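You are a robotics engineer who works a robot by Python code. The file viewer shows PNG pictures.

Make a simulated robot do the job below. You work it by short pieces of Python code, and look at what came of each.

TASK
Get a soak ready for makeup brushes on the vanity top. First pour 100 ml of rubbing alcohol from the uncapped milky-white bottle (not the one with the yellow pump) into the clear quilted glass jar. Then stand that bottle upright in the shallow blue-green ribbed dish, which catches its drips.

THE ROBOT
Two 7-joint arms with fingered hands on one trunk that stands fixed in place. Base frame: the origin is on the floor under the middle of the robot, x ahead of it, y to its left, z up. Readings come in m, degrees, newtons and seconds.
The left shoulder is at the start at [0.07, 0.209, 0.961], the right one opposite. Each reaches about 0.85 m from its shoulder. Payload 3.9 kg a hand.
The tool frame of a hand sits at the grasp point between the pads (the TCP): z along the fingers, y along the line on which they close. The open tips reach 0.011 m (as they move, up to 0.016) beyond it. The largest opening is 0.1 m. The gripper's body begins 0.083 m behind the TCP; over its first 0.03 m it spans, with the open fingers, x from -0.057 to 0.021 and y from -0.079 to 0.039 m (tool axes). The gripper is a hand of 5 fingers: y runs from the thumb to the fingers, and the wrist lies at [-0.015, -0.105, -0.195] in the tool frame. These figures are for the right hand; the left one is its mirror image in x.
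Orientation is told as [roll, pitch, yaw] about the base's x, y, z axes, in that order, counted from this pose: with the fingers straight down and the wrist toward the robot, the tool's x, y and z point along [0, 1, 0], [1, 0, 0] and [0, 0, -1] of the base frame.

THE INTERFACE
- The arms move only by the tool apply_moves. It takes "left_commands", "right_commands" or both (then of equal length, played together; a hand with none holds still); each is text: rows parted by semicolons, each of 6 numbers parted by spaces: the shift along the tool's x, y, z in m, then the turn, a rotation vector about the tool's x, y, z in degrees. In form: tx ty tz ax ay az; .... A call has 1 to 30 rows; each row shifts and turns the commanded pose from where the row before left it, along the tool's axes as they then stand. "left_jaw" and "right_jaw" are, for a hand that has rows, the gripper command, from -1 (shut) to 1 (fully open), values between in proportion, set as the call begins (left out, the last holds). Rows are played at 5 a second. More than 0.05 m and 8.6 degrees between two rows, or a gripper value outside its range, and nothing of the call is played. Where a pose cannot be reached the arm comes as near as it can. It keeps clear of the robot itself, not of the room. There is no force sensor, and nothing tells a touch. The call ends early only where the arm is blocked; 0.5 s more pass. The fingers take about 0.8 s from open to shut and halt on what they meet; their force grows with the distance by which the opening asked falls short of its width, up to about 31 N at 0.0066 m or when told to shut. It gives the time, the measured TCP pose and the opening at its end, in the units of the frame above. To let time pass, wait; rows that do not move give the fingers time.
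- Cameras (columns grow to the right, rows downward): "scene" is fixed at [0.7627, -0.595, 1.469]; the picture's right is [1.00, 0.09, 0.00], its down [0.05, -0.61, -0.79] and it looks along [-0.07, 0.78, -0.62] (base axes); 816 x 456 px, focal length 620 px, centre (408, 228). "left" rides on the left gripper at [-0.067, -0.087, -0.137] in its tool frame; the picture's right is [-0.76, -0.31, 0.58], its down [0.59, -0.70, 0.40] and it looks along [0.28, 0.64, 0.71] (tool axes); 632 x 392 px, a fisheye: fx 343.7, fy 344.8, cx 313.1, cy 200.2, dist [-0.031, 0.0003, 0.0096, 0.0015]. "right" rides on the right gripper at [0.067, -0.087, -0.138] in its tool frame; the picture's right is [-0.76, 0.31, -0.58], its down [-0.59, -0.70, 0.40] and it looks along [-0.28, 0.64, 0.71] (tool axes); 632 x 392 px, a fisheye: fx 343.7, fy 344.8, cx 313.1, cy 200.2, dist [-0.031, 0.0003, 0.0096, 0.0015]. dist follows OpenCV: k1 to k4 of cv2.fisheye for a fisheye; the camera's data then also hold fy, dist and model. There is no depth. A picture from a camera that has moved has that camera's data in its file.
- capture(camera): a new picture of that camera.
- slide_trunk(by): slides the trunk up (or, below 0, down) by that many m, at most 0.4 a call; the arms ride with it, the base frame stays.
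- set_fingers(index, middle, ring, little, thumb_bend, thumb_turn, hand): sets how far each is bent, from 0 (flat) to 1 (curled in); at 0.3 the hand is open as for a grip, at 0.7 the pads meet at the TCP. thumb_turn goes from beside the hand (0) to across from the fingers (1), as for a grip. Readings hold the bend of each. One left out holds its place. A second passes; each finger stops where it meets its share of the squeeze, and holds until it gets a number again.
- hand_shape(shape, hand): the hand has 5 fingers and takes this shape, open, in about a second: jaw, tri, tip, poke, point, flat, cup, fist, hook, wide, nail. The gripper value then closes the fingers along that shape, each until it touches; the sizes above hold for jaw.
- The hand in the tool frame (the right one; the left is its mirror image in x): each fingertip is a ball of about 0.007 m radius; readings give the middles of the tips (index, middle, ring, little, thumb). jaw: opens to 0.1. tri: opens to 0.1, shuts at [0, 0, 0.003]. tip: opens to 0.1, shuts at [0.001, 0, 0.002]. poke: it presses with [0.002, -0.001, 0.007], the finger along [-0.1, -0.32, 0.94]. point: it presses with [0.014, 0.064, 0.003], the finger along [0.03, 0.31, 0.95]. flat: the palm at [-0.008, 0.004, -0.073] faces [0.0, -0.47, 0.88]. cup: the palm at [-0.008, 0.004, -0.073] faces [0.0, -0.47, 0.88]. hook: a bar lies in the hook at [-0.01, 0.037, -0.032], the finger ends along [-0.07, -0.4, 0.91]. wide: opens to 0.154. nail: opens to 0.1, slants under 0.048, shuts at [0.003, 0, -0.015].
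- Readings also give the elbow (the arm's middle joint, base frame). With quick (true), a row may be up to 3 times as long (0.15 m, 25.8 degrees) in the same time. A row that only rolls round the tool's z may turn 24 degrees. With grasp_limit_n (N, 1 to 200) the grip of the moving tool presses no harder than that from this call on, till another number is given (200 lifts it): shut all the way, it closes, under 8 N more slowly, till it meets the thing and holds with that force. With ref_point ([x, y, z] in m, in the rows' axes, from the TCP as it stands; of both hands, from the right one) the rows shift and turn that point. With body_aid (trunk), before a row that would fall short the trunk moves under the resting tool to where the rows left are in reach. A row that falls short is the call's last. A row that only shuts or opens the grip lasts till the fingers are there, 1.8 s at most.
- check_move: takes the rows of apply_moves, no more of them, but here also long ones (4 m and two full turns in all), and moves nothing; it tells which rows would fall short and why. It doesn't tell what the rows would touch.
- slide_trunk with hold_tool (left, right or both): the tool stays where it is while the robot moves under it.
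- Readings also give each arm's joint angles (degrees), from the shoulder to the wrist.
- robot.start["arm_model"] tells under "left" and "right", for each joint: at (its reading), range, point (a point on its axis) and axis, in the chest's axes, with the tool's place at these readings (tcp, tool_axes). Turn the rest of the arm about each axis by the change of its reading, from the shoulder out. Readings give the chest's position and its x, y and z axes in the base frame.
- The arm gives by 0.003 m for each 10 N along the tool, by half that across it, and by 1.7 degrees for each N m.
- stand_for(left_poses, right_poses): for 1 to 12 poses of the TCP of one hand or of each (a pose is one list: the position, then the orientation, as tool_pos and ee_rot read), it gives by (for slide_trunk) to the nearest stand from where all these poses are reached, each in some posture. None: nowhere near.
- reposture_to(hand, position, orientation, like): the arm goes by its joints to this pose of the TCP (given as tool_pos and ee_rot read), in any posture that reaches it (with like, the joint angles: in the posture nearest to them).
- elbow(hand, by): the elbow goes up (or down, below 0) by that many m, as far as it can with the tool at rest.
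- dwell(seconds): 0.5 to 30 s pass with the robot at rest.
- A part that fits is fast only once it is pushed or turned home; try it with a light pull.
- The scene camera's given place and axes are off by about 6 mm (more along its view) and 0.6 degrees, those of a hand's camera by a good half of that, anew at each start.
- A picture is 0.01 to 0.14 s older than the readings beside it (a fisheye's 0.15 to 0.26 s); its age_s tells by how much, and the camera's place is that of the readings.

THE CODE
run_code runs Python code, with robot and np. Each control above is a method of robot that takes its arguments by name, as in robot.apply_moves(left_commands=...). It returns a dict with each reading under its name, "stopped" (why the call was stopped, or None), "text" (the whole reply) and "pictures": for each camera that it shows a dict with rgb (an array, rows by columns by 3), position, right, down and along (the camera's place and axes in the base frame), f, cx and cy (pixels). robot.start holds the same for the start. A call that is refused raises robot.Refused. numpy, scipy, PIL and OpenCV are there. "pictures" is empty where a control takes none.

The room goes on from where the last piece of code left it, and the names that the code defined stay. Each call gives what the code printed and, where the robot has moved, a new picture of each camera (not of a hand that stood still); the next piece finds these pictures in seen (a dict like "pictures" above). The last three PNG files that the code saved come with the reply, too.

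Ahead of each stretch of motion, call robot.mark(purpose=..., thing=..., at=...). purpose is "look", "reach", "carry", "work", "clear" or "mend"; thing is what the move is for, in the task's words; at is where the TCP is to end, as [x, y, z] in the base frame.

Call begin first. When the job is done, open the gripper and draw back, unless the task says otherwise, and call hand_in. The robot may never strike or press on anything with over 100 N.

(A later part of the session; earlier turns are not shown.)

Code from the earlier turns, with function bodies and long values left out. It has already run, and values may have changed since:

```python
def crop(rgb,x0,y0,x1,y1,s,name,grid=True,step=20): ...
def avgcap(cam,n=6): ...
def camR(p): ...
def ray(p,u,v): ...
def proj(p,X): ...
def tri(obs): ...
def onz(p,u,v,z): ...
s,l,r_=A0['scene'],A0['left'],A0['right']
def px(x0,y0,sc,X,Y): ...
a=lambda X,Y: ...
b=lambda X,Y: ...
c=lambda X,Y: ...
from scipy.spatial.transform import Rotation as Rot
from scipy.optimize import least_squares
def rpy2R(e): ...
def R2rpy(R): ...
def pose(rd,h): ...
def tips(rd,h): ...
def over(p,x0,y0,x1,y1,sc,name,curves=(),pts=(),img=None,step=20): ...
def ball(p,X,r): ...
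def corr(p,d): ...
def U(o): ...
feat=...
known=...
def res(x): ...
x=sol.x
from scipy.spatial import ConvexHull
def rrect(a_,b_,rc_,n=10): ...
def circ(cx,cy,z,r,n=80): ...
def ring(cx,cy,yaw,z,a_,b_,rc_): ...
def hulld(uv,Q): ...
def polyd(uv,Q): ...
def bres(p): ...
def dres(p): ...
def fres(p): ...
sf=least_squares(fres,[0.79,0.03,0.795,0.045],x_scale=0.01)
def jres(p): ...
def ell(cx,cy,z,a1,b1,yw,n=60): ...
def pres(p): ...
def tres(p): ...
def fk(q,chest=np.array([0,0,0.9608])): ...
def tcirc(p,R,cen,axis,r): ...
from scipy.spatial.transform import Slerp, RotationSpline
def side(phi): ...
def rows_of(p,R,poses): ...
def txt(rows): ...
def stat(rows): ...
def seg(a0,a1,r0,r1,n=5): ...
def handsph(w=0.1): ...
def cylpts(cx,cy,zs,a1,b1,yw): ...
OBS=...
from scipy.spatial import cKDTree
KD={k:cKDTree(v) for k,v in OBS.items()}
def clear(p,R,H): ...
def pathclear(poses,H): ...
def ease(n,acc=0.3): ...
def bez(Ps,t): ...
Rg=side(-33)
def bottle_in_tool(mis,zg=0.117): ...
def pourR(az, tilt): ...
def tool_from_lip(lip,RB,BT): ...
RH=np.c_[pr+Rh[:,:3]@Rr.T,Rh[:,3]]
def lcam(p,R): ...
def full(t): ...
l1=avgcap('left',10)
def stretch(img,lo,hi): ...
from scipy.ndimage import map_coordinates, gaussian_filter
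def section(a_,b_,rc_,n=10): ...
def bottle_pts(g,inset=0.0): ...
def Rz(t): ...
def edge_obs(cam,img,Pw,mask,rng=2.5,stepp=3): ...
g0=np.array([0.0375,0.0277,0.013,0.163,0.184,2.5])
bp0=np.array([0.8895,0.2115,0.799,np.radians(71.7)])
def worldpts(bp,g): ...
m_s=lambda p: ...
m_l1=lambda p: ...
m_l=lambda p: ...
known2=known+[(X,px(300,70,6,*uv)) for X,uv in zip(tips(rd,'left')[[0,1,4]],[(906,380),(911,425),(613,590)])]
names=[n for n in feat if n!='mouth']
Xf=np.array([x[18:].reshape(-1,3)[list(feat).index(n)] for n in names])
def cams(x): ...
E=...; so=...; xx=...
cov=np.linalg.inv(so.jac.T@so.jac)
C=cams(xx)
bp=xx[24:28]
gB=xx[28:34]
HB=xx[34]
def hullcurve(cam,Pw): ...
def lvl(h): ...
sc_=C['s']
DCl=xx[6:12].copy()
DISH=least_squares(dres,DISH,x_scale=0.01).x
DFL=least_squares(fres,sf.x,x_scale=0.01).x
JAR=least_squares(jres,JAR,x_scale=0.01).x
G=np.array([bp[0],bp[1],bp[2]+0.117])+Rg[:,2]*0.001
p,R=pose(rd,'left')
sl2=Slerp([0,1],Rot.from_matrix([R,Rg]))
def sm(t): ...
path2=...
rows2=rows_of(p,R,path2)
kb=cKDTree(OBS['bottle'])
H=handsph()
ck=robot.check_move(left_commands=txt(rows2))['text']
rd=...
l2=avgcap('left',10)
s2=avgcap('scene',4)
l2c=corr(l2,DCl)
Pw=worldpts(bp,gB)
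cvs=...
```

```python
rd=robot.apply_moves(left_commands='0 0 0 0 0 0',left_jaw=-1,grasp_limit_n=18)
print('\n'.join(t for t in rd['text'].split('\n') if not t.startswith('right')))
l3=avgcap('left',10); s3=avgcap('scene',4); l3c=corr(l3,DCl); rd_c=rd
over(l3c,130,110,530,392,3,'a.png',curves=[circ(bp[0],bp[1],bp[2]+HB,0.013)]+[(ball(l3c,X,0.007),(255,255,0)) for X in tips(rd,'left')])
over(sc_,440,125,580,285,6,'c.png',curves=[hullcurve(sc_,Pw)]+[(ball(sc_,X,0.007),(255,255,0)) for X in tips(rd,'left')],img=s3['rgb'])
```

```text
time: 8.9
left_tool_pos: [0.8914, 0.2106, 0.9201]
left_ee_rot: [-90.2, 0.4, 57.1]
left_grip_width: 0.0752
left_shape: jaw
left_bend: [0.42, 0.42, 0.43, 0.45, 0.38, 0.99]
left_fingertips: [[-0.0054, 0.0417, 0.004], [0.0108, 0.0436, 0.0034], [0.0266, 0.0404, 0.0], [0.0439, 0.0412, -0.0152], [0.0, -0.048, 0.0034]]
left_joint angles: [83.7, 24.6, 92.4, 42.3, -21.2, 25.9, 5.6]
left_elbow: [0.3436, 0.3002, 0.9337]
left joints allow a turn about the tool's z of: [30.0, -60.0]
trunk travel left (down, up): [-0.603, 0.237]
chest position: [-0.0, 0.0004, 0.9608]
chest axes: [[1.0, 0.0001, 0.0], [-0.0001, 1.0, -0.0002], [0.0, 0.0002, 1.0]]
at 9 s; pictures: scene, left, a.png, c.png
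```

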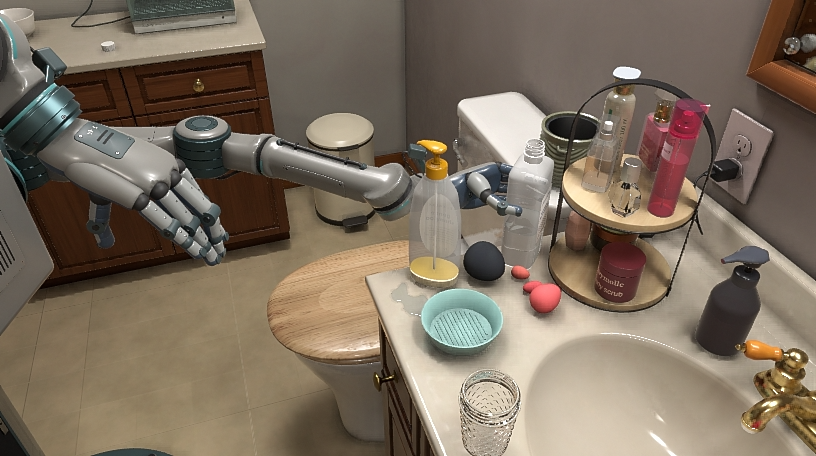

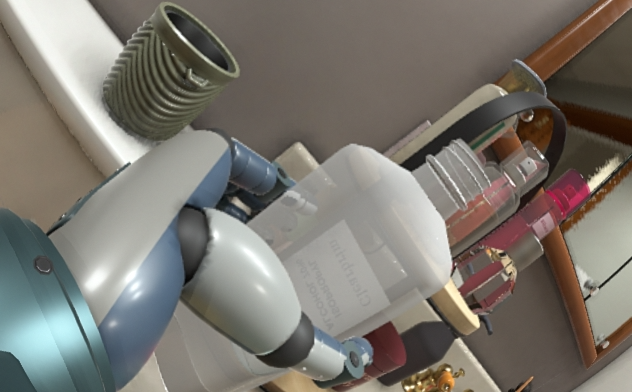

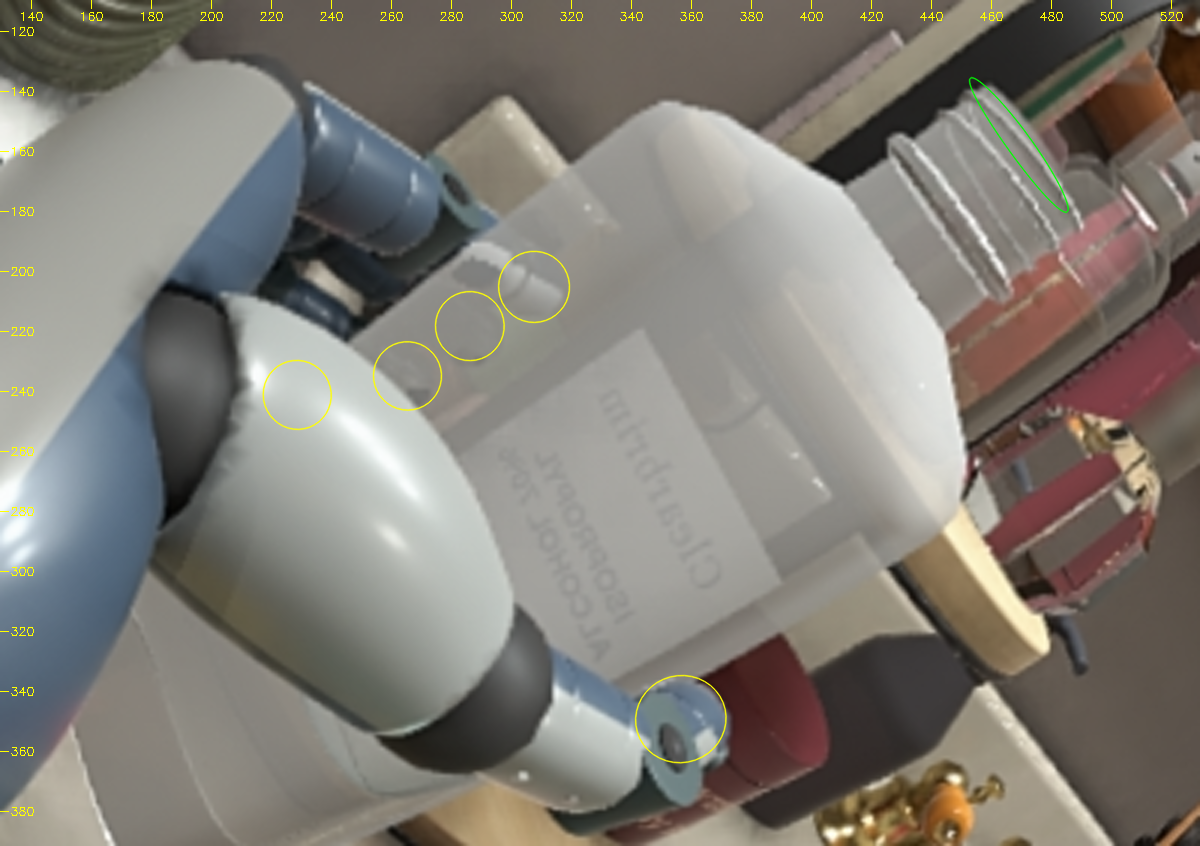

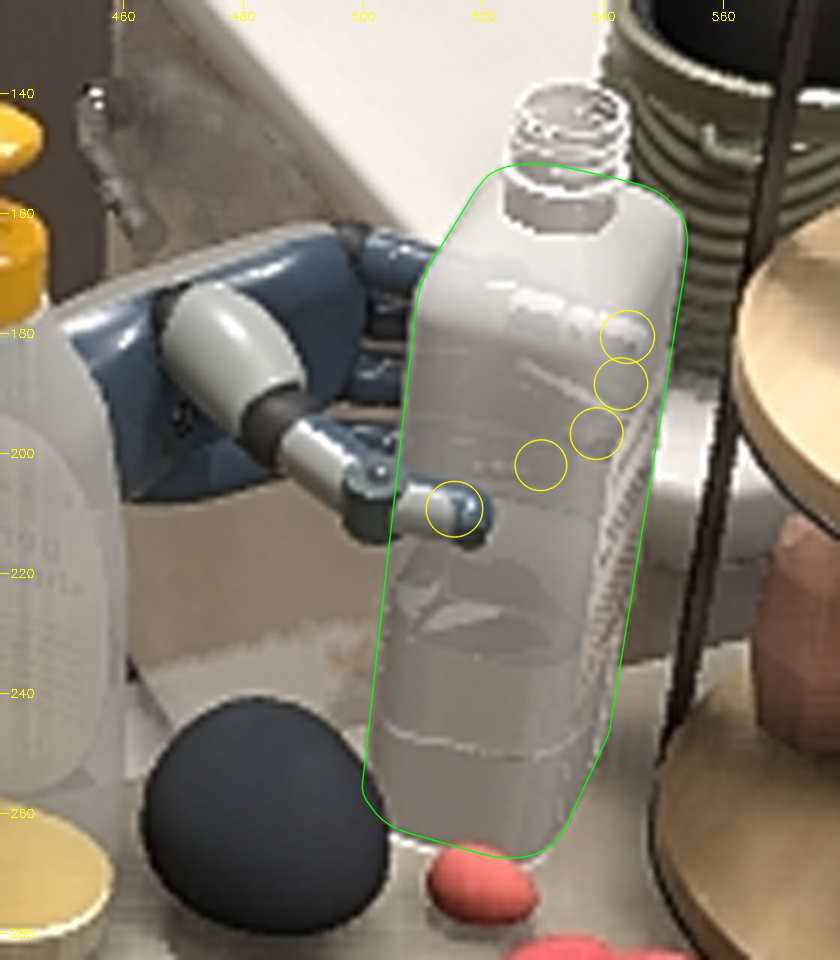

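```python
def show(rd): print('\n'.join(t for t in rd['text'].split('\n') if not t.startswith(('right','chest axes','trunk'))))
pg,Rgm=pose(rd_c,'left')
BT=(Rgm.T@(bp[:3]-pg)+[0,-0.0012,0],Rgm.T@Rz(bp[3])); print(BT)
def bottle_world(p,R,BT): return p+R@BT[0],R@BT[1]
BS=np.vstack([np.c_[rrect(*gB[:3],5),np.full(21,z)] for z in np.arange(0,0.171,0.01)]+bottle_pts(gB)[5:]+[circ(0,0,z,0.015,16) for z in (0.19,0.2,HB)])
def bclear(poses,BT):
    out={}
    for i,(p,R) in enumerate(poses):
        o,Q=bottle_world(p,R,BT); Pw=o+BS@Q.T
        for k in KD:
            d=KD[k].query(Pw)[0].min()
            if k not in out or d<out[k][0]: out[k]=(round(float(d),3),i)
    return out
p,R=pose(rd,'left'); TOP=np.array([0.862,0.200,1.132])
path3=[(bez([p,p+[-0.006,0.006,0.08],[0.876,0.222,1.125],TOP],t),R) for t in ease(14,0.35)]
rows3=rows_of(p,R,path3); print(stat(rows3),pathclear(path3,handsph(0.08)),bclear(path3,BT))
ck=robot.check_move(left_commands=txt(rows3))['text']; print(ck)
if ck.startswith('every row') and pathclear(path3,handsph(0.08))['pump'][0]>0.012:
    robot.mark(purpose='carry',thing='uncapped milky-white bottle',at=[0.82,-0.06,0.95])
    rd=robot.apply_moves(left_commands=txt(rows3)); show(rd)
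```

```text
(array([ 0.11807026, -0.00122921, -0.00049877]), array([[-0.00757514, -0.00188131, -0.99996954],
       [ 0.9758248 , -0.2184427 , -0.00698126],
       [-0.21842291, -0.97584796,  0.00349057]]))
(14, np.float64(0.0304), np.float64(0.0)) {'pump': (0.02, 0), 'tray': (0.018, 0), 'sponge': (0.057, 0), 'pink': (0.106, 0), 'dish': (0.127, 0), 'jar': (0.277, 0), 'counter': (0.068, 0)} {'pump': (0.058, 12), 'tray': (0.013, 0), 'sponge': (0.007, 1), 'pink': (0.056, 1), 'dish': (0.105, 1), 'jar': (0.288, 0), 'counter': (0.006, 0)}
every row is in reach
left fingertips at the last pose, as now bent (base frame): [[0.888, 0.232, 1.138], [0.888, 0.233, 1.121], [0.884, 0.233, 1.105], [0.871, 0.241, 1.089], [0.838, 0.157, 1.132]]
time: 12.0
left_tool_pos: [0.8619, 0.2001, 1.1328]
left_ee_rot: [-90.1, 0.4, 57.1]
left_grip_width: 0.0684
left_shape: jaw
left_bend: [0.43, 0.44, 0.44, 0.39, 0.41, 0.99]
left_fingertips: [[-0.006, 0.0406, 0.0047], [0.011, 0.0401, 0.0039], [0.0279, 0.0404, 0.0], [0.0436, 0.0468, -0.0166], [0.0007, -0.0472, 0.0027]]
left_joint angles: [109.9, 27.3, 79.8, 49.9, 26.0, 32.9, -30.9]
left_elbow: [0.3232, 0.3141, 1.0488]
left joints allow a turn about the tool's z of: [30.0, -40.0]
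chest position: [0.0004, 0.0004, 0.9605]
at 12 s; pictures: scene, left
```

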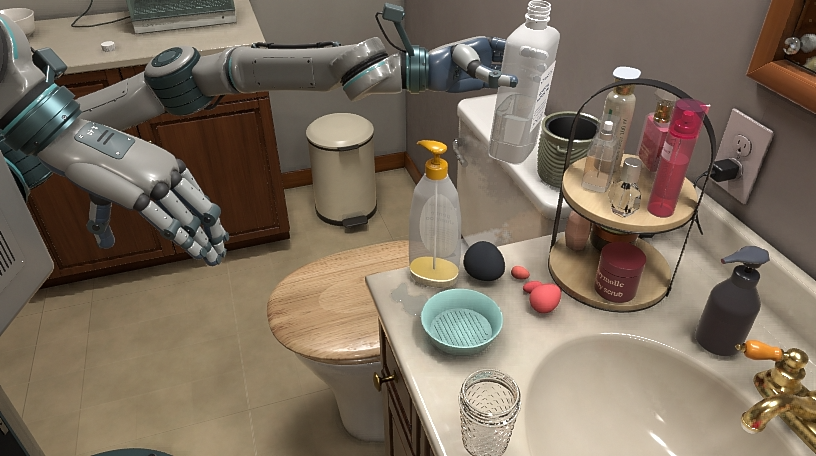

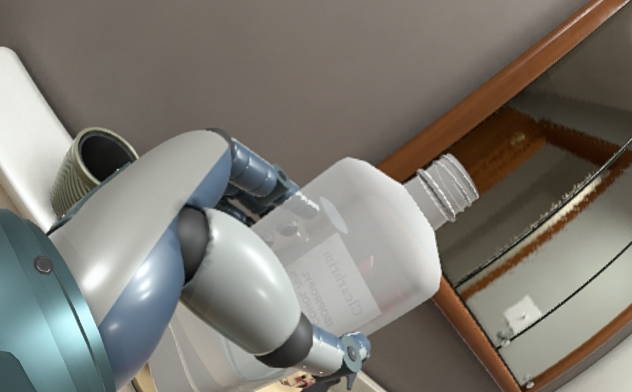

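```python
l4=avgcap('left',10); s4=avgcap('scene',4); l4c=corr(l4,DCl); rd_4=rd
p,R=pose(rd,'left'); o,Q=bottle_world(p,R,BT)
BM=np.vstack(bottle_pts(gB))
def bcurves(cam,o,Q):
    Pw=BM@Q.T+o
    return [hullcurve(cam,Pw),circ(0,0,HB,0.013)@Q.T+o]
over(l4c,130,110,530,392,3,'a.png',curves=[circ(0,0,HB,0.013)@Q.T+o]+[rr@Q.T+o for rr in bottle_pts(gB)[2::2]]+[(ball(l4c,X,0.007),(255,255,0)) for X in tips(rd,'left')])
over(sc_,440,0,590,175,6,'b.png',curves=bcurves(sc_,o,Q)+[(ball(sc_,X,0.007),(255,255,0)) for X in tips(rd,'left')],img=s4['rgb'])
crop(l4['rgb'],230,140,500,392,4,'c.png')
```

```text
at 12 s; pictures: a.png, b.png, c.png
```

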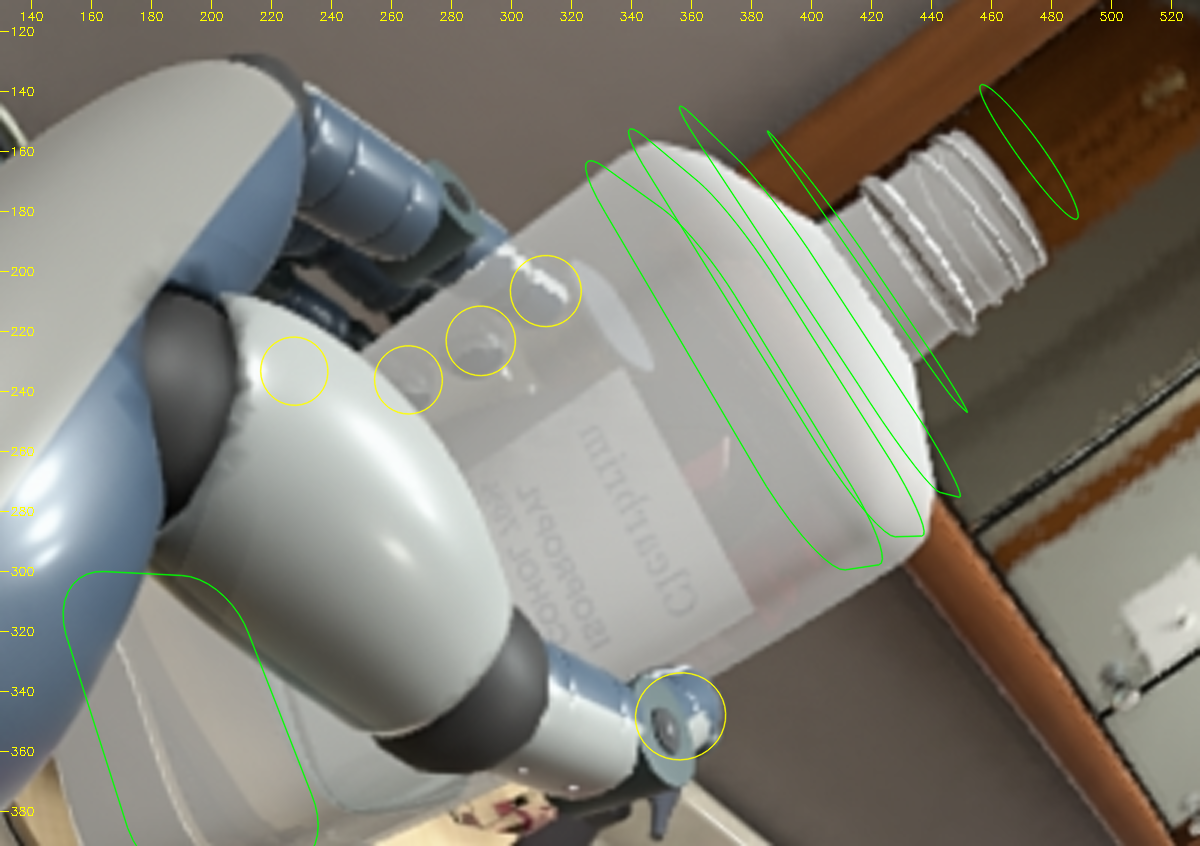

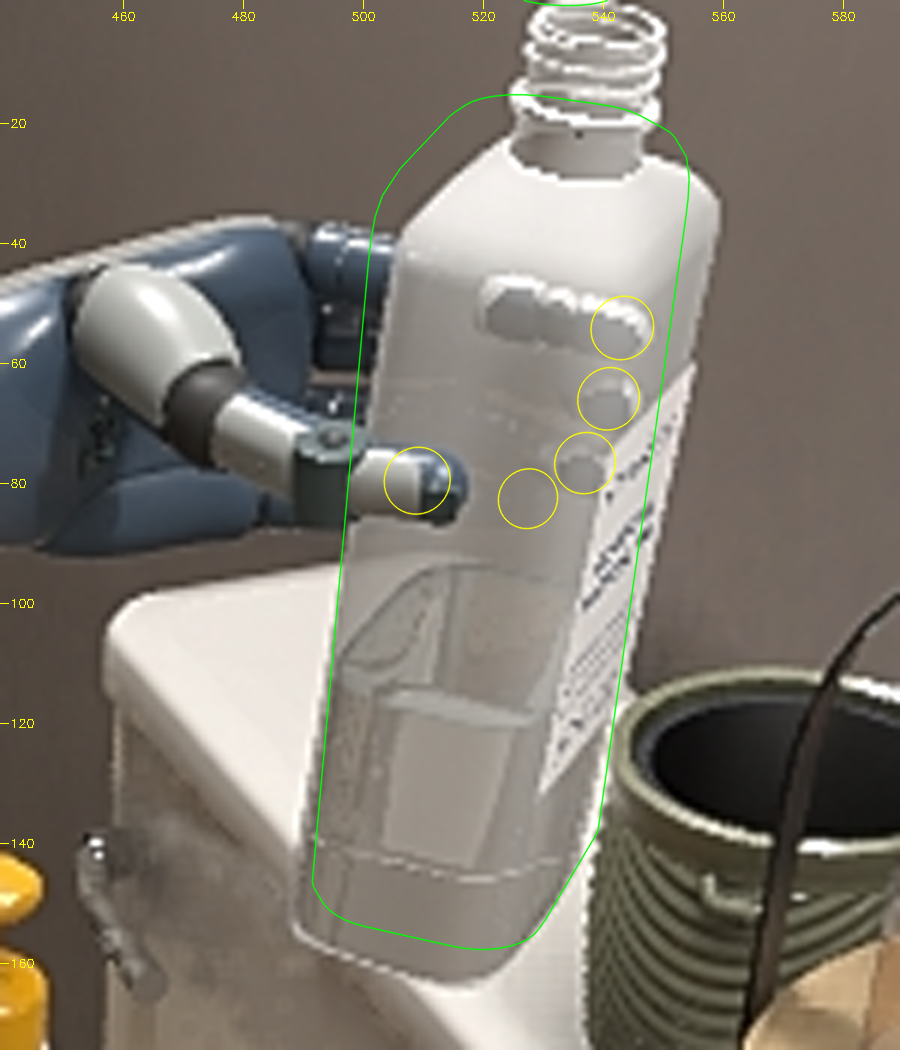

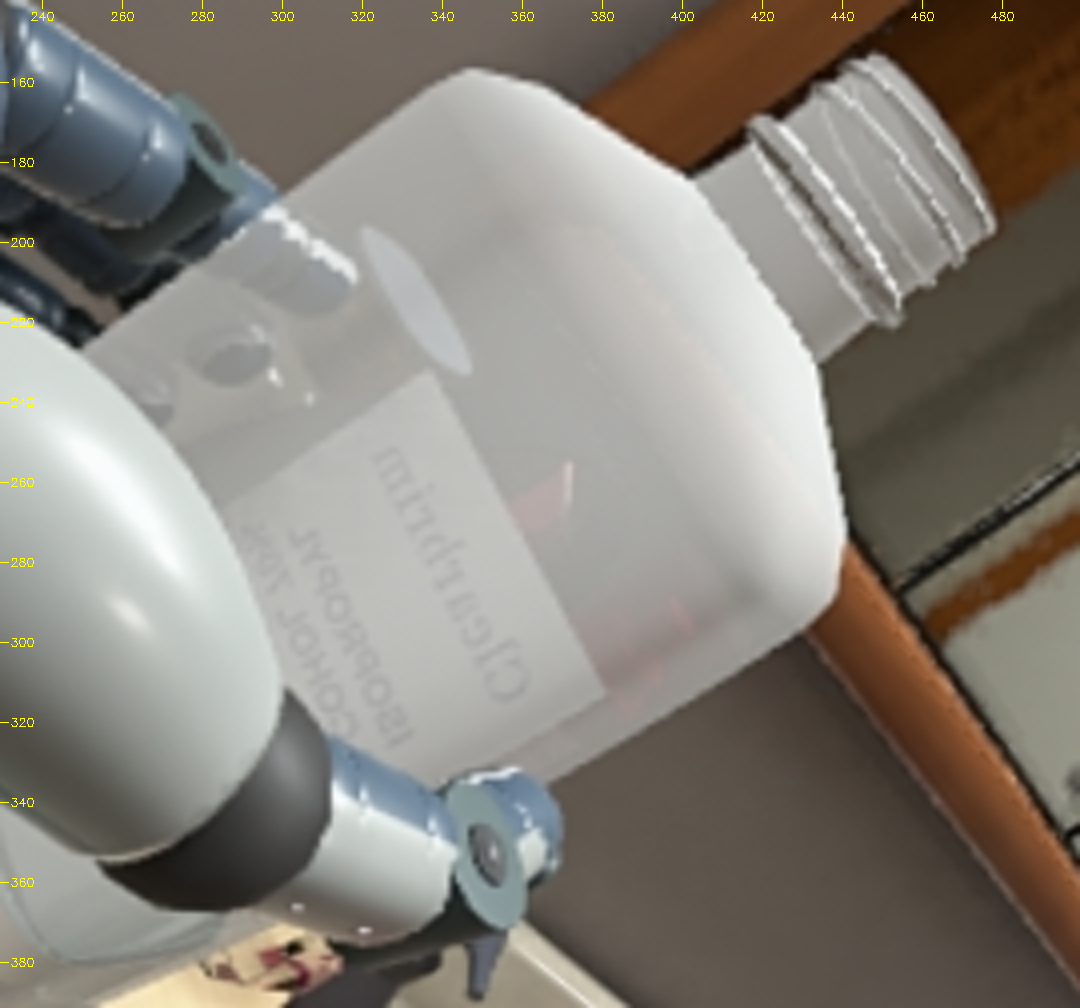

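```python
def bottle_rings(g,inset=0.0,n=8):
    a_,b_,rc_,h1,h2,k2,hn,rn,hb=g; out=[]
    for z,d in ((0,0.004),(0.004,0)):
        P=section(a_-d-inset,b_-d-inset,rc_-inset,n); out.append(np.c_[P,np.full(len(P),z)])
    for z,k in ((h1,1),(h2,k2),(hn,0)):
        P=section(rn+(a_-rn)*k-inset,rn+(b_-rn)*k-inset,rn+(rc_-rn)*k-inset,n); out.append(np.c_[P,np.full(len(P),z)])
    return out
def bpts(g): return np.vstack(bottle_rings(g))
def neckpts(g): return np.vstack([circ(0,0,g[6]-0.004,g[7],32),circ(0,0,g[8],g[7],32)])
g1=np.array([0.0383,0.0282,0.015,0.163,0.171,0.8,0.183,0.0132,0.2104])
# hand-picked points
c4=lambda X,Y: px(230,140,4,X,Y); d4=lambda X,Y: px(440,0,6,X,Y)
E4l=np.array([c4(*p) for p in [(100,335),(180,272),(290,190),(370,133),(450,77),(480,69),(540,85),(610,127),(680,174),(825,400),(835,460),(846,530),(837,590),(810,625),(730,675),(650,723),(570,772)]]+[px(130,110,3,*p) for p in [(60,770),(75,830),(400,820),(450,797)]])
N4l=np.array([c4(*p) for p in [(705,170),(740,149),(830,355),(862,333),(880,56),(930,105),(975,170),(995,222)]])
E4s=np.array([d4(*p) for p in [(392,250),(370,400),(335,640),(308,820),(293,915),(330,950),(400,978),(450,990),(500,968),(555,905),(590,830),(650,590),(697,350),(720,220),(705,182),(660,158),(480,165),(420,215)]])
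lab={'l1':[px(330,160,6,603,360),px(330,160,6,836,570)],'l2':[px(320,120,6,149,594),px(130,110,3,780,582)],'l4':[c4(431,370),c4(606,692)]}
e2=lambda X,Y: px(320,120,6,X,Y)
E2=np.array([e2(*p) for p in [(10,262),(90,205),(170,150),(200,141),(300,168),(400,228),(520,302),(752,640),(770,740),(788,850),(780,940),(745,985),(650,1052),(550,1112)]]+[px(130,110,3,*p) for p in [(370,320),(440,268),(520,205),(640,705),(720,655),(80,740),(112,835),(420,818)]])
N2=np.array([e2(*p) for p in [(565,297),(620,265),(765,587),(815,548),(835,111),(900,175),(985,290),(1020,385)]])
x4=np.r_[0.006,0,0,0,0,0]
def inhand(v,BT0): return BT0[0]+v[:3],Rot.from_rotvec(v[3:]).as_matrix()@BT0[1]
p4,R4=pose(rd_4,'left')
nf=len(names)
z_=np.r_[xx[:24],np.zeros(12),bp,g1,x4,[0.024,-0.0283,0.14],xx[35:]]
def unpack(z):
    C={'s':corr(s,z[:6]),'l':corr(l,z[6:12]),'r':corr(r_,z[12:18]),'l1':corr(l1,z[6:12]+z[18:24]),'l2':corr(l2,z[6:12]+z[24:30]),'l4':corr(l4,z[6:12]+z[30:36])}
    return C,z[36:40],z[40:49],z[49:55],z[55:58],z[58:].reshape(-1,3)
def res3(z):
    C,b_p,g,v,lb,X=unpack(z); out=[]
    B=bpts(g); N=neckpts(g); Q0=Rz(b_p[3]); Pw=B@Q0.T+b_p[:3]
    for n,Xi in list(zip(names,X))+[('mouth',b_p[:3]+[0,0,g[8]])]:
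        for k,vv in feat[n].items(): out+=list((proj(C[k],Xi)[0]-vv)/(0.6 if n=='mouth' else 0.8))
    for Xi,vv in known2: out+=list((proj(C['s'],Xi)[0]-vv)/1.2)
    out+=list(z[:3]/[0.004,0.004,0.008])+list(z[3:6]/np.radians(0.45))
    for o in (6,12): out+=list(z[o:o+3]/0.0025)+list(z[o+3:o+6]/np.radians(0.27))
    for o in (18,24,30): out+=list(z[o:o+3]/0.0008)+list(z[o+3:o+6]/np.radians(0.15))
    for k in E: out+=list(hulld(proj(C[k],Pw),E[k])/1.0)
    out+=list(hulld(proj(C['l2'],Pw),E2)/0.6)+list(hulld(proj(C['l2'],N@Q0.T+b_p[:3]),N2)/0.6)
    o4,Q4=bottle_world(p4,R4,inhand(v,BT))
    out+=list(hulld(proj(C['l4'],B@Q4.T+o4),E4l)/0.6)+list(hulld(proj(C['l4'],N@Q4.T+o4),N4l)/0.6)+list(hulld(proj(C['s'],B@Q4.T+o4),E4s)/0.5)
    out+=list((proj(C['s'],o4+Q4@[0,0,g[8]])[0]-d4(598,30))/0.6)
    L=np.array([[lb[0],lb[1],lb[2]],[-lb[0],lb[1],lb[2]]])
    for k in lab:
        Lw=L@Q4.T+o4 if k=='l4' else L@Q0.T+b_p[:3]
        out+=list(((proj(C[k],Lw)-lab[k])/0.6).ravel())
    out+=[(lb[1]+g[1])/0.0005]
    return np.array(out)
xs=np.full(len(z_),0.01); xs[45]=0.3
so=least_squares(res3,z_,x_scale=xs,loss='soft_l1'); z_=so.x
C,bp,gB2,v4,lb,_=unpack(z_)
print('rms',np.sqrt(np.mean(so.fun**2))); print(bp,np.degrees(bp[3])); print(np.round(gB2,4)); print(np.round(v4[:3],4),np.round(np.degrees(v4[3:]),2),lb)
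sdv=np.sqrt(np.diag(np.linalg.inv(so.jac.T@so.jac))); print('sd',np.round(sdv[36:55],4))
for o in range(0,36,6): print(np.round(z_[o:o+3]*1000,1),np.round(np.degrees(z_[o+3:o+6]),2))
BT4=inhand(v4,BT); o4,Q4=bottle_world(p4,R4,BT4); print(BT4,Q4)
def bcv(cam,o,Q,g): return [hullcurve(cam,bpts(g)@Q.T+o),hullcurve(cam,neckpts(g)@Q.T+o)]
over(C['l4'],130,110,530,392,3,'a.png',curves=bcv(C['l4'],o4,Q4,gB2))
over(C['s'],440,0,590,175,6,'b.png',curves=bcv(C['s'],o4,Q4,gB2),img=s4['rgb'])
over(C['l2'],130,110,530,392,3,'c.png',curves=bcv(C['l2'],bp[:3],Rz(bp[3]),gB2))
```

```text
rms 0.9516664469056344
[0.8894783  0.20833513 0.80031668 1.20820451] 69.22501909240023
[0.0381 0.027  0.0119 0.1623 0.1736 0.8983 0.1844 0.0135 0.2116]
[ 0.0099 -0.0031 -0.0039] [ 4.73  3.6  -1.41] [ 0.02837359 -0.02696043  0.13606455]
sd [0.0011 0.0013 0.0015 0.0089 0.0002 0.0003 0.0009 0.0015 0.0008 0.0131
 0.0009 0.0001 0.001  0.0014 0.0018 0.0012 0.0116 0.0042 0.0045]
[ 7.   1.8 -2.2] [0.39 0.13 0.55]
[-3.3 -0.6 -1.4] [0.12 0.13 0.23]
[1.8 0.1 0.6] [-0.22  0.36  0.27]
[-0.6  0.2 -2.9] [-0.31 -0.06  0.22]
[-0.  -0.9  0.3] [ 0.09  0.01 -0.04]
[0.1 0.8 0.9] [-0.02  0.08 -0.03]
(array([ 0.12797533, -0.00432518, -0.00442015]), array([[ 0.00546885, -0.06802607, -0.99766855],
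       [ 0.99053265, -0.13648413,  0.01473591],
       [-0.13716835, -0.98830387,  0.06663563]])) [[ 0.42283619 -0.90377945  0.06627413]
 [ 0.90611821  0.42268172 -0.01702804]
 [-0.01262328  0.06725227  0.99765615]]
at 12 s; pictures: a.png, b.png, c.png
```

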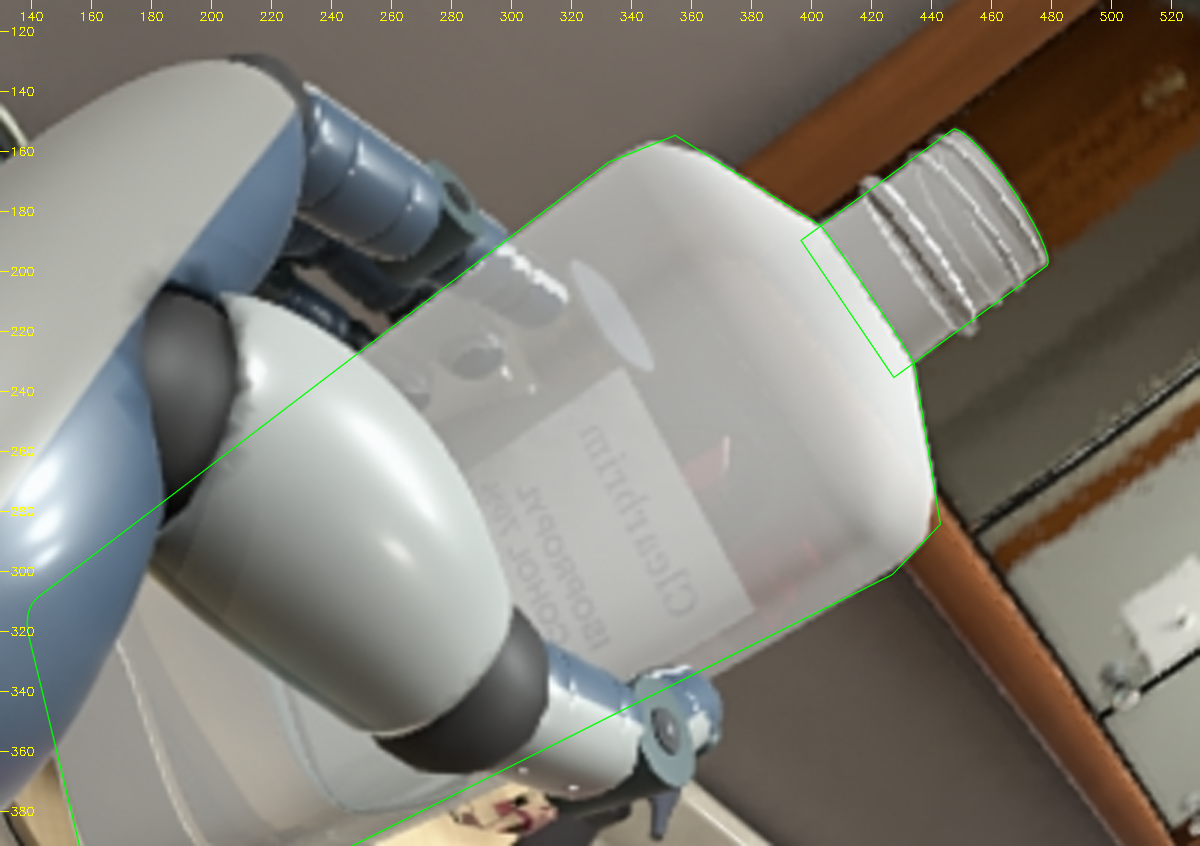

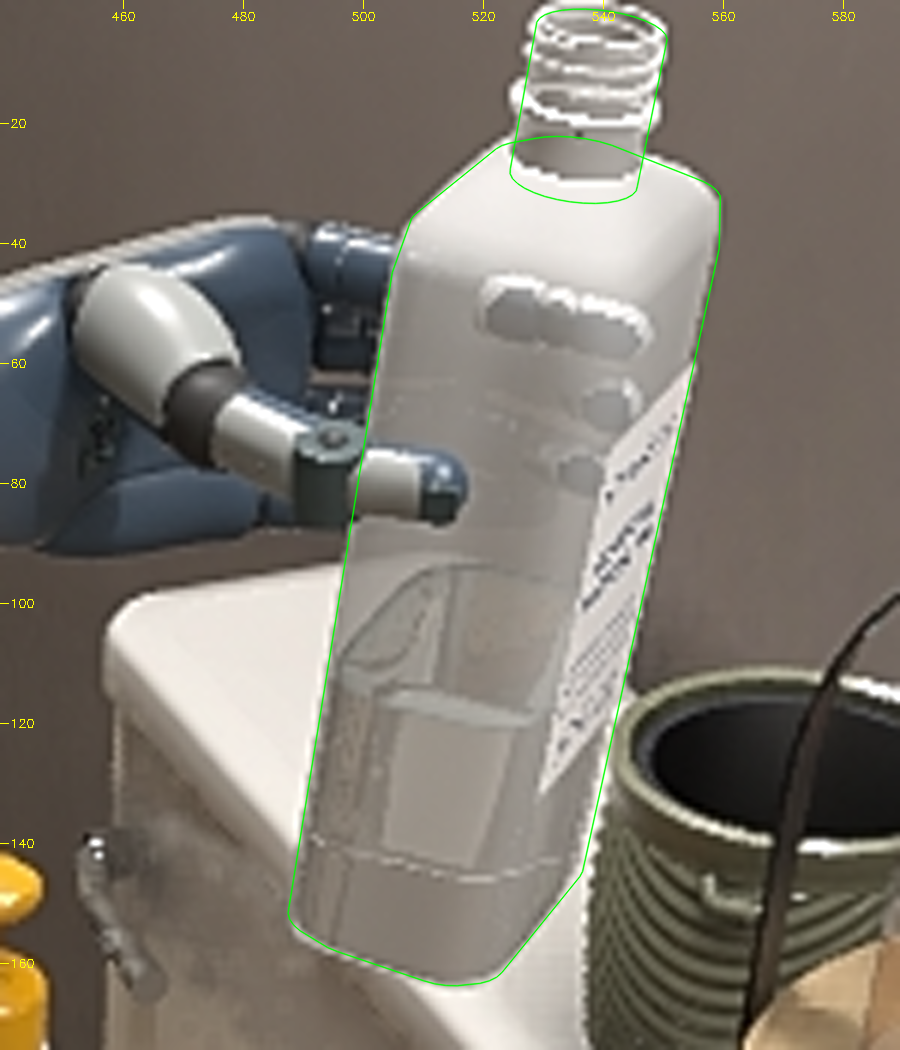

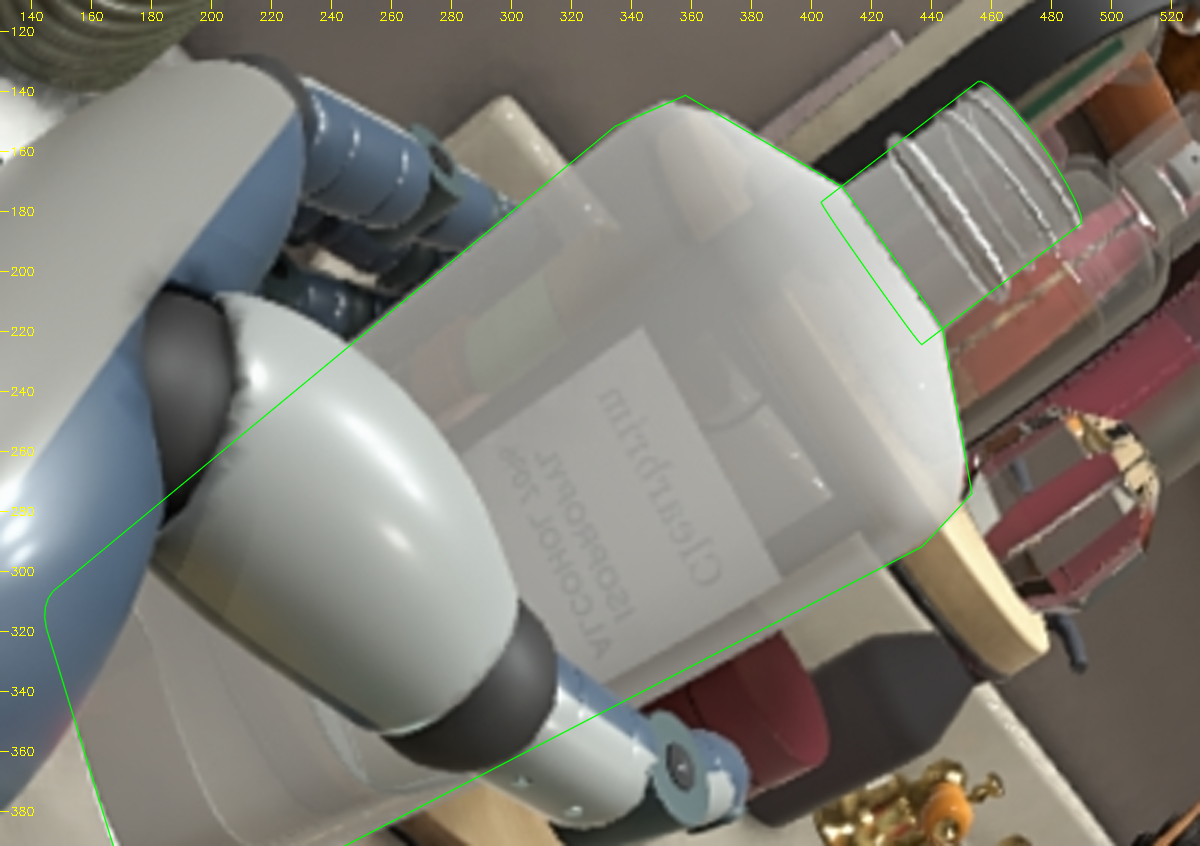

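```python
gB=gB2.copy(); HB=gB[8]; DCs=z_[:6].copy(); DCl=z_[6:12].copy(); DCr=z_[12:18].copy(); sc_,lc,rc=C['s'],C['l'],C['r']; CC=C
DISH=least_squares(dres,DISH,x_scale=0.01).x; DFL=least_squares(fres,DFL,x_scale=0.01).x; JAR=least_squares(jres,JAR,x_scale=0.01).x
print(DISH,DFL,JAR)
def surf_ring(o,Q,h,wall=0.001):
    # horizontal surface through the axis point at height h (near-upright bottle)
    P=section(gB[0]-wall,gB[1]-wall,gB[2]-wall,10); n=Q[2]; zz=h-(P@n[:2])/n[2]
    return np.c_[P,zz]@Q.T+o
Ls4=np.array([d4(*p) for p in [(345,645),(375,605),(410,574),(450,563),(500,568),(545,578),(380,700),(430,715),(490,727)]])
Ll4=np.array([px(130,110,3,*p) for p in [(272,690),(290,745),(315,790),(350,810),(400,803)]])
Ll1=np.array([px(330,160,6,*p) for p in [(340,613),(380,632),(450,688),(520,750),(590,818),(275,680),(350,765),(450,860),(530,928)]])
Ls0=np.array([px(480,125,8,*p) for p in [(215,775),(250,710),(290,665),(330,657),(400,665),(460,682),(300,875),(390,893)]])
for nm,cam,o,Q,L in [('s4',C['s'],o4,Q4,Ls4),('l4',C['l4'],o4,Q4,Ll4),('l1',C['l1'],bp[:3],Rz(bp[3]),Ll1),('s0',C['s'],bp[:3],Rz(bp[3]),Ls0)]:
    f=least_squares(lambda v:np.r_[hulld(proj(cam,surf_ring(o,Q,v[0],v[1])),L),(v[1]-0.001)/0.002],[0.066,0.001],x_scale=0.01); print(nm,np.round(f.x,4),np.round(f.fun,1))
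def voxels(wall=0.001,floor=0.002,d=0.001):
    a_,b_,rc_,h1,h2,k2,hn,rn,hb=gB
    X,Y,Z=np.meshgrid(np.arange(-0.04,0.04,d)+d/2,np.arange(-0.03,0.03,d)+d/2,np.arange(0,hb,d)+d/2,indexing='ij')
    k=np.interp(Z,[0,h1,h2,hn,hb],[1,1,k2,0,0]); A=rn+(a_-rn)*k; B=rn+(b_-rn)*k; Cc=rn+(rc_-rn)*k
    qx=np.abs(X)-(A-Cc); qy=np.abs(Y)-(B-Cc)
    sd=np.hypot(np.maximum(qx,0),np.maximum(qy,0))+np.minimum(np.maximum(qx,qy),0)-Cc
    m=(sd<-wall)&(Z>floor); V=np.c_[X[m],Y[m],Z[m]]
    return V+np.random.default_rng(0).uniform(-d/2,d/2,V.shape)
VX=voxels(); print('capacity',len(VX)/1000,'V0',(VX[:,2]<0.067).sum()/1000)
RIN=0.012
def held(Q,head=0.0):
    n=Q[2]; lipz=n[2]*HB-RIN*np.hypot(n[0],n[1]); return (VX@n<lipz+head).sum()/1000
for roll in (0,8,15):
    print(roll,[(t,round(held(pourR(-90,t)@Rz(np.radians(roll))))) for t in (80,85,87,88,89,90,91,92,93,94,95,96,97,98,100)])
over(C['s'],470,70,570,175,9,'a.png',curves=[surf_ring(o4,Q4,0.067)],img=stretch(s4['f32'],70,230))
```

```text
[0.79219283 0.0288609  0.82953504 0.05819379] [0.79233516 0.02837434 0.80323355 0.04425854] [ 0.82375644 -0.14985613  0.89416187  0.03301913  0.80017154  0.02779738
  0.03431115]
s4 [ 0.0707 -0.0008] [-0.2  1.   0.5 -0.4 -0.2 -0.2 -0.2  0.3 -0.1 -0.9]
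l4 [0.0692 0.003 ] [ 0.8  0.4 -1.1 -0.3 -0.1  1. ]
l1 [0.0702 0.0026] [ 0.9 -1.1 -0.3  0.1 -0.2 -0.6  0.1  0.1 -0.7  0.8]
s0 [0.0691 0.001 ] [ 0.2  0.5 -0.7 -0.6  0.4  0.2  0.2 -0.5 -0. ]
capacity 673.54 V0 243.88
0 [(80, 416), (85, 316), (87, 277), (88, 257), (89, 238), (90, 218), (91, 199), (92, 179), (93, 160), (94, 140), (95, 121), (96, 101), (97, 83), (98, 68), (100, 47)]
8 [(80, 417), (85, 316), (87, 277), (88, 257), (89, 237), (90, 217), (91, 198), (92, 178), (93, 158), (94, 139), (95, 119), (96, 100), (97, 82), (98, 67), (100, 46)]
15 [(80, 419), (85, 316), (87, 275), (88, 255), (89, 235), (90, 214), (91, 194), (92, 174), (93, 154), (94, 134), (95, 114), (96, 95), (97, 78), (98, 64), (100, 44)]
at 12 s; pictures: a.png
```

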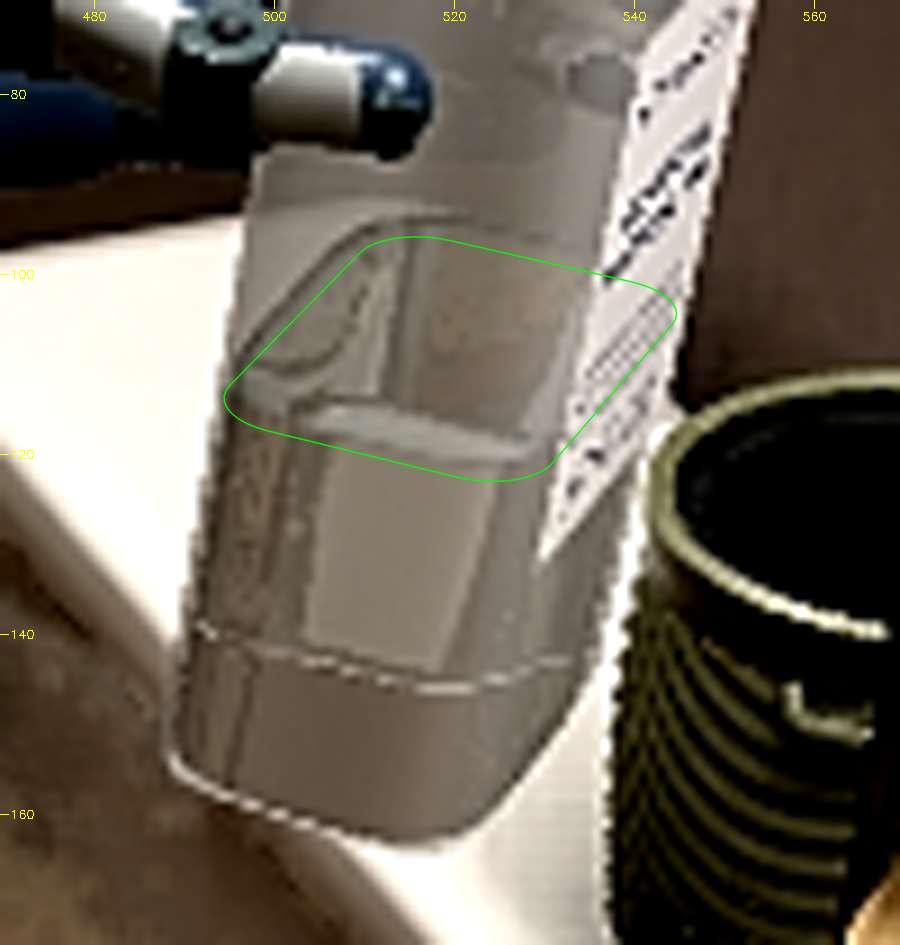

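```python
BS=np.vstack([np.c_[rrect(*gB[:3],5),np.full(21,z)] for z in np.arange(0,0.163,0.009)]+bottle_rings(gB)[3:]+[(bottle_rings(gB)[3]+bottle_rings(gB)[4])/2]+[circ(0,0,z,0.0155,20) for z in (0.19,0.197,0.204,HB)])
OBS['jar']=np.vstack([circ(JAR[0],JAR[1],z,0.0345,120) for z in np.linspace(0.8,JAR[2],24)]); OBS['dish']=circ(*DISH,160)
OBS['rhand']=np.vstack([X[:3]+X[3]*np.array([[1,0,0],[-1,0,0],[0,1,0],[0,-1,0],[0,0,1],[0,0,-1],[.7,.7,0],[0,.7,-.7],[.7,0,-.7]]) for X in RH])
OBS.pop('bottle',None); KD={k:cKDTree(v) for k,v in OBS.items()}
ROLL=np.radians(9); AZ=-90
def pour_pose(tilt,lip,BT,az=None):
    az=AZ if az is None else az
    Pf=pourR(az,tilt); RB=Pf@Rz(-ROLL); R=RB@BT[1].T
    base_=lip-Pf@np.array([-RIN,0,HB]); return base_-R@BT[0],R
def lip_at(dz,back=0.010,az=None):
    az=np.radians(AZ if az is None else az); return np.array([JAR[0]-back*np.cos(az),JAR[1]-back*np.sin(az),JAR[2]+dz])
SH=np.array([0.07,0.209,0.961]); WT=np.array([0.015,-0.105,-0.195])
for t,dz in [(50,0.05),(65,0.035),(75,0.028),(85,0.022),(90,0.02),(95,0.02)]:
    P,Q=pour_pose(t,lip_at(dz),BT4); w=P+Q@WT
    print(t,np.round(P,3),np.round(w,3),round(np.linalg.norm(w-SH),3),{k:round(v,3) for k,v in clear(P,Q,handsph(0.078)).items() if v<0.06},{k:v[0] for k,v in bclear([(P,Q)],BT4).items() if v[0]<0.06})
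p,R=pose(rd,'left'); P1,Q1=pour_pose(76,lip_at(0.03),BT4)
slc=Slerp([0,1],Rot.from_matrix([R,Q1]))
def carry(t): return bez([p,[0.845,0.08,1.14],[0.835,-0.03,1.13],P1+[0.002,0.0,0.07],P1],t),slc(sm((t-0.12)/0.88)*0.75+0.25*t).as_matrix()
path4=[carry(t) for t in ease(28,0.25)]
rows4=rows_of(p,R,path4); print(stat(rows4)); print(pathclear(path4,handsph(0.078))); print(bclear(path4,BT4))
print([round(float(np.linalg.norm(P+Q@WT-SH)),3) for P,Q in path4])
print([round(float(np.degrees(np.arccos((Q@BT4[1])[2,2])))) for P,Q in path4])
print(robot.check_move(left_commands=txt(rows4))['text'])
seq=[path4[i] for i in range(3,28,4)]+[pour_pose(t,lip_at(0.02),BT4) for t in (85,90,95,99)]
print(robot.check_move(left_commands=txt(rows_of(p,R,seq)))['text'])
```

```text
50 [ 0.821 -0.066  0.902] [ 0.605 -0.072  0.85 ] 0.614 {'dish': 0.039, 'jar': 0.013, 'counter': 0.046} {'pink': 0.057, 'dish': 0.002, 'jar': 0.002, 'counter': 0.002}
65 [ 0.821 -0.058  0.908] [ 0.605 -0.049  0.856] 0.603 {'dish': 0.045, 'jar': 0.031, 'counter': 0.057} {'pump': 0.056, 'dish': 0.004, 'jar': 0.001, 'counter': 0.018}
75 [ 0.821 -0.055  0.916] [ 0.605 -0.038  0.865] 0.597 {'dish': 0.048, 'jar': 0.041} {'pump': 0.052, 'dish': 0.012, 'jar': 0.007, 'counter': 0.044}
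85 [ 0.821 -0.055  0.924] [ 0.605 -0.03   0.878] 0.592 {'dish': 0.05, 'jar': 0.048} {'pump': 0.053, 'dish': 0.04, 'jar': 0.009}
90 [ 0.821 -0.056  0.93 ] [ 0.605 -0.027  0.886] 0.589 {'dish': 0.053, 'jar': 0.051} {'pump': 0.052, 'dish': 0.057, 'jar': 0.011}
95 [ 0.821 -0.058  0.937] [ 0.605 -0.025  0.896] 0.587 {'dish': 0.059, 'jar': 0.053} {'pump': 0.051, 'jar': 0.013}
(28, np.float64(0.0211), np.float64(5.6))
{'pump': (0.024, 8), 'tray': (0.051, 4), 'sponge': (0.161, 27), 'pink': (0.161, 27), 'dish': (0.05, 27), 'jar': (0.041, 22), 'counter': (0.069, 27), 'rhand': (0.093, 16)}
{'pump': (0.038, 5), 'tray': (0.041, 0), 'sponge': (0.067, 26), 'pink': (0.063, 27), 'dish': (0.017, 27), 'jar': (0.007, 27), 'counter': (0.049, 27), 'rhand': (0.256, 16)}
[0.592, 0.592, 0.591, 0.59, 0.588, 0.587, 0.586, 0.586, 0.585, 0.585, 0.586, 0.586, 0.586, 0.586, 0.586, 0.587, 0.587, 0.588, 0.588, 0.589, 0.59, 0.592, 0.593, 0.594, 0.595, 0.596, 0.596, 0.596]
[4, 4, 4, 4, 4, 5, 6, 7, 10, 13, 18, 22, 27, 33, 38, 44, 49, 54, 59, 64, 68, 71, 73, 75, 76, 76, 76, 76]
every row is in reach
left fingertips at the last pose, as now bent (base frame): [[0.836, -0.054, 0.956], [0.837, -0.037, 0.951], [0.835, -0.02, 0.948], [0.821, -0.002, 0.954], [0.811, -0.065, 0.873]]
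every row is in reach
left fingertips at the last pose, as now bent (base frame): [[0.836, -0.073, 0.978], [0.837, -0.057, 0.979], [0.834, -0.04, 0.983], [0.821, -0.026, 0.996], [0.811, -0.052, 0.897]]
at 12 s; pictures: scene
```

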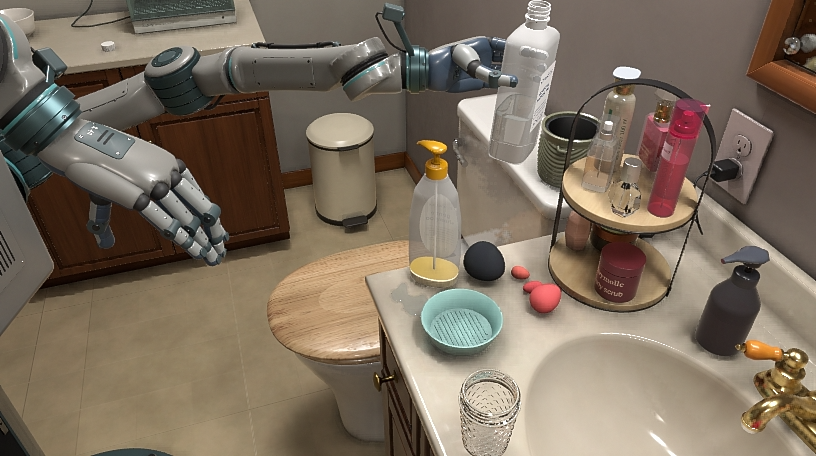

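```python
P1,Q1=pour_pose(72,lip_at(0.056),BT4)
slc=Slerp([0,1],Rot.from_matrix([R,Q1]))
def carry(t): return bez([p,[0.845,0.08,1.145],[0.835,-0.03,1.135],P1+[0.002,0.0,0.06],P1],t),slc(sm((t-0.12)/0.88)*0.75+0.25*t).as_matrix()
path4=[carry(t) for t in ease(26,0.27)]
rows4=rows_of(p,R,path4); print(stat(rows4)); print(pathclear(path4,handsph(0.078))); print(bclear(path4,BT4))
ck=robot.check_move(left_commands=txt(rows4))['text']; print(ck)
if ck.startswith('every row'):
    robot.mark(purpose='carry',thing='uncapped milky-white bottle, to the quilted glass jar',at=[float(v) for v in P1])
    rd=robot.apply_moves(left_commands=txt(rows4),grasp_limit_n=24); show(rd); print(P1,R2rpy(Q1))
```

```text
(26, np.float64(0.023), np.float64(5.88))
{'pump': (0.028, 7), 'tray': (0.051, 4), 'sponge': (0.17, 25), 'pink': (0.172, 25), 'dish': (0.069, 25), 'jar': (0.038, 24), 'counter': (0.083, 25), 'rhand': (0.09, 15)}
{'pump': (0.039, 4), 'tray': (0.041, 0), 'sponge': (0.076, 25), 'pink': (0.071, 24), 'dish': (0.03, 25), 'jar': (0.02, 25), 'counter': (0.061, 24), 'rhand': (0.254, 15)}
every row is in reach
left fingertips at the last pose, as now bent (base frame): [[0.836, -0.051, 0.976], [0.837, -0.036, 0.97], [0.835, -0.019, 0.965], [0.821, 0.0, 0.971], [0.811, -0.069, 0.894]]
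time: 17.7
left_tool_pos: [0.8215, -0.0571, 0.9377]
left_ee_rot: [-51.0, -66.3, 44.3]
left_grip_width: 0.0648
left_shape: jaw
left_bend: [0.43, 0.44, 0.45, 0.42, 0.42, 0.99]
left_fingertips: [[-0.0058, 0.0406, 0.0041], [0.0108, 0.0384, 0.0036], [0.0279, 0.0394, 0.0001], [0.0433, 0.0442, -0.0161], [0.0, -0.0457, 0.0035]]
left_joint angles: [102.6, -8.3, 42.7, 47.4, -16.8, 71.4, -46.1]
left_elbow: [0.3491, 0.1472, 0.9967]
left joints allow a turn about the tool's z of: [150.0, -40.0]
chest position: [0.0002, -0.0008, 0.9609]
[ 0.82052156 -0.05561828  0.93911794] [-50.82307065 -66.16345842  44.19327966]
at 18 s; pictures: scene, left
```

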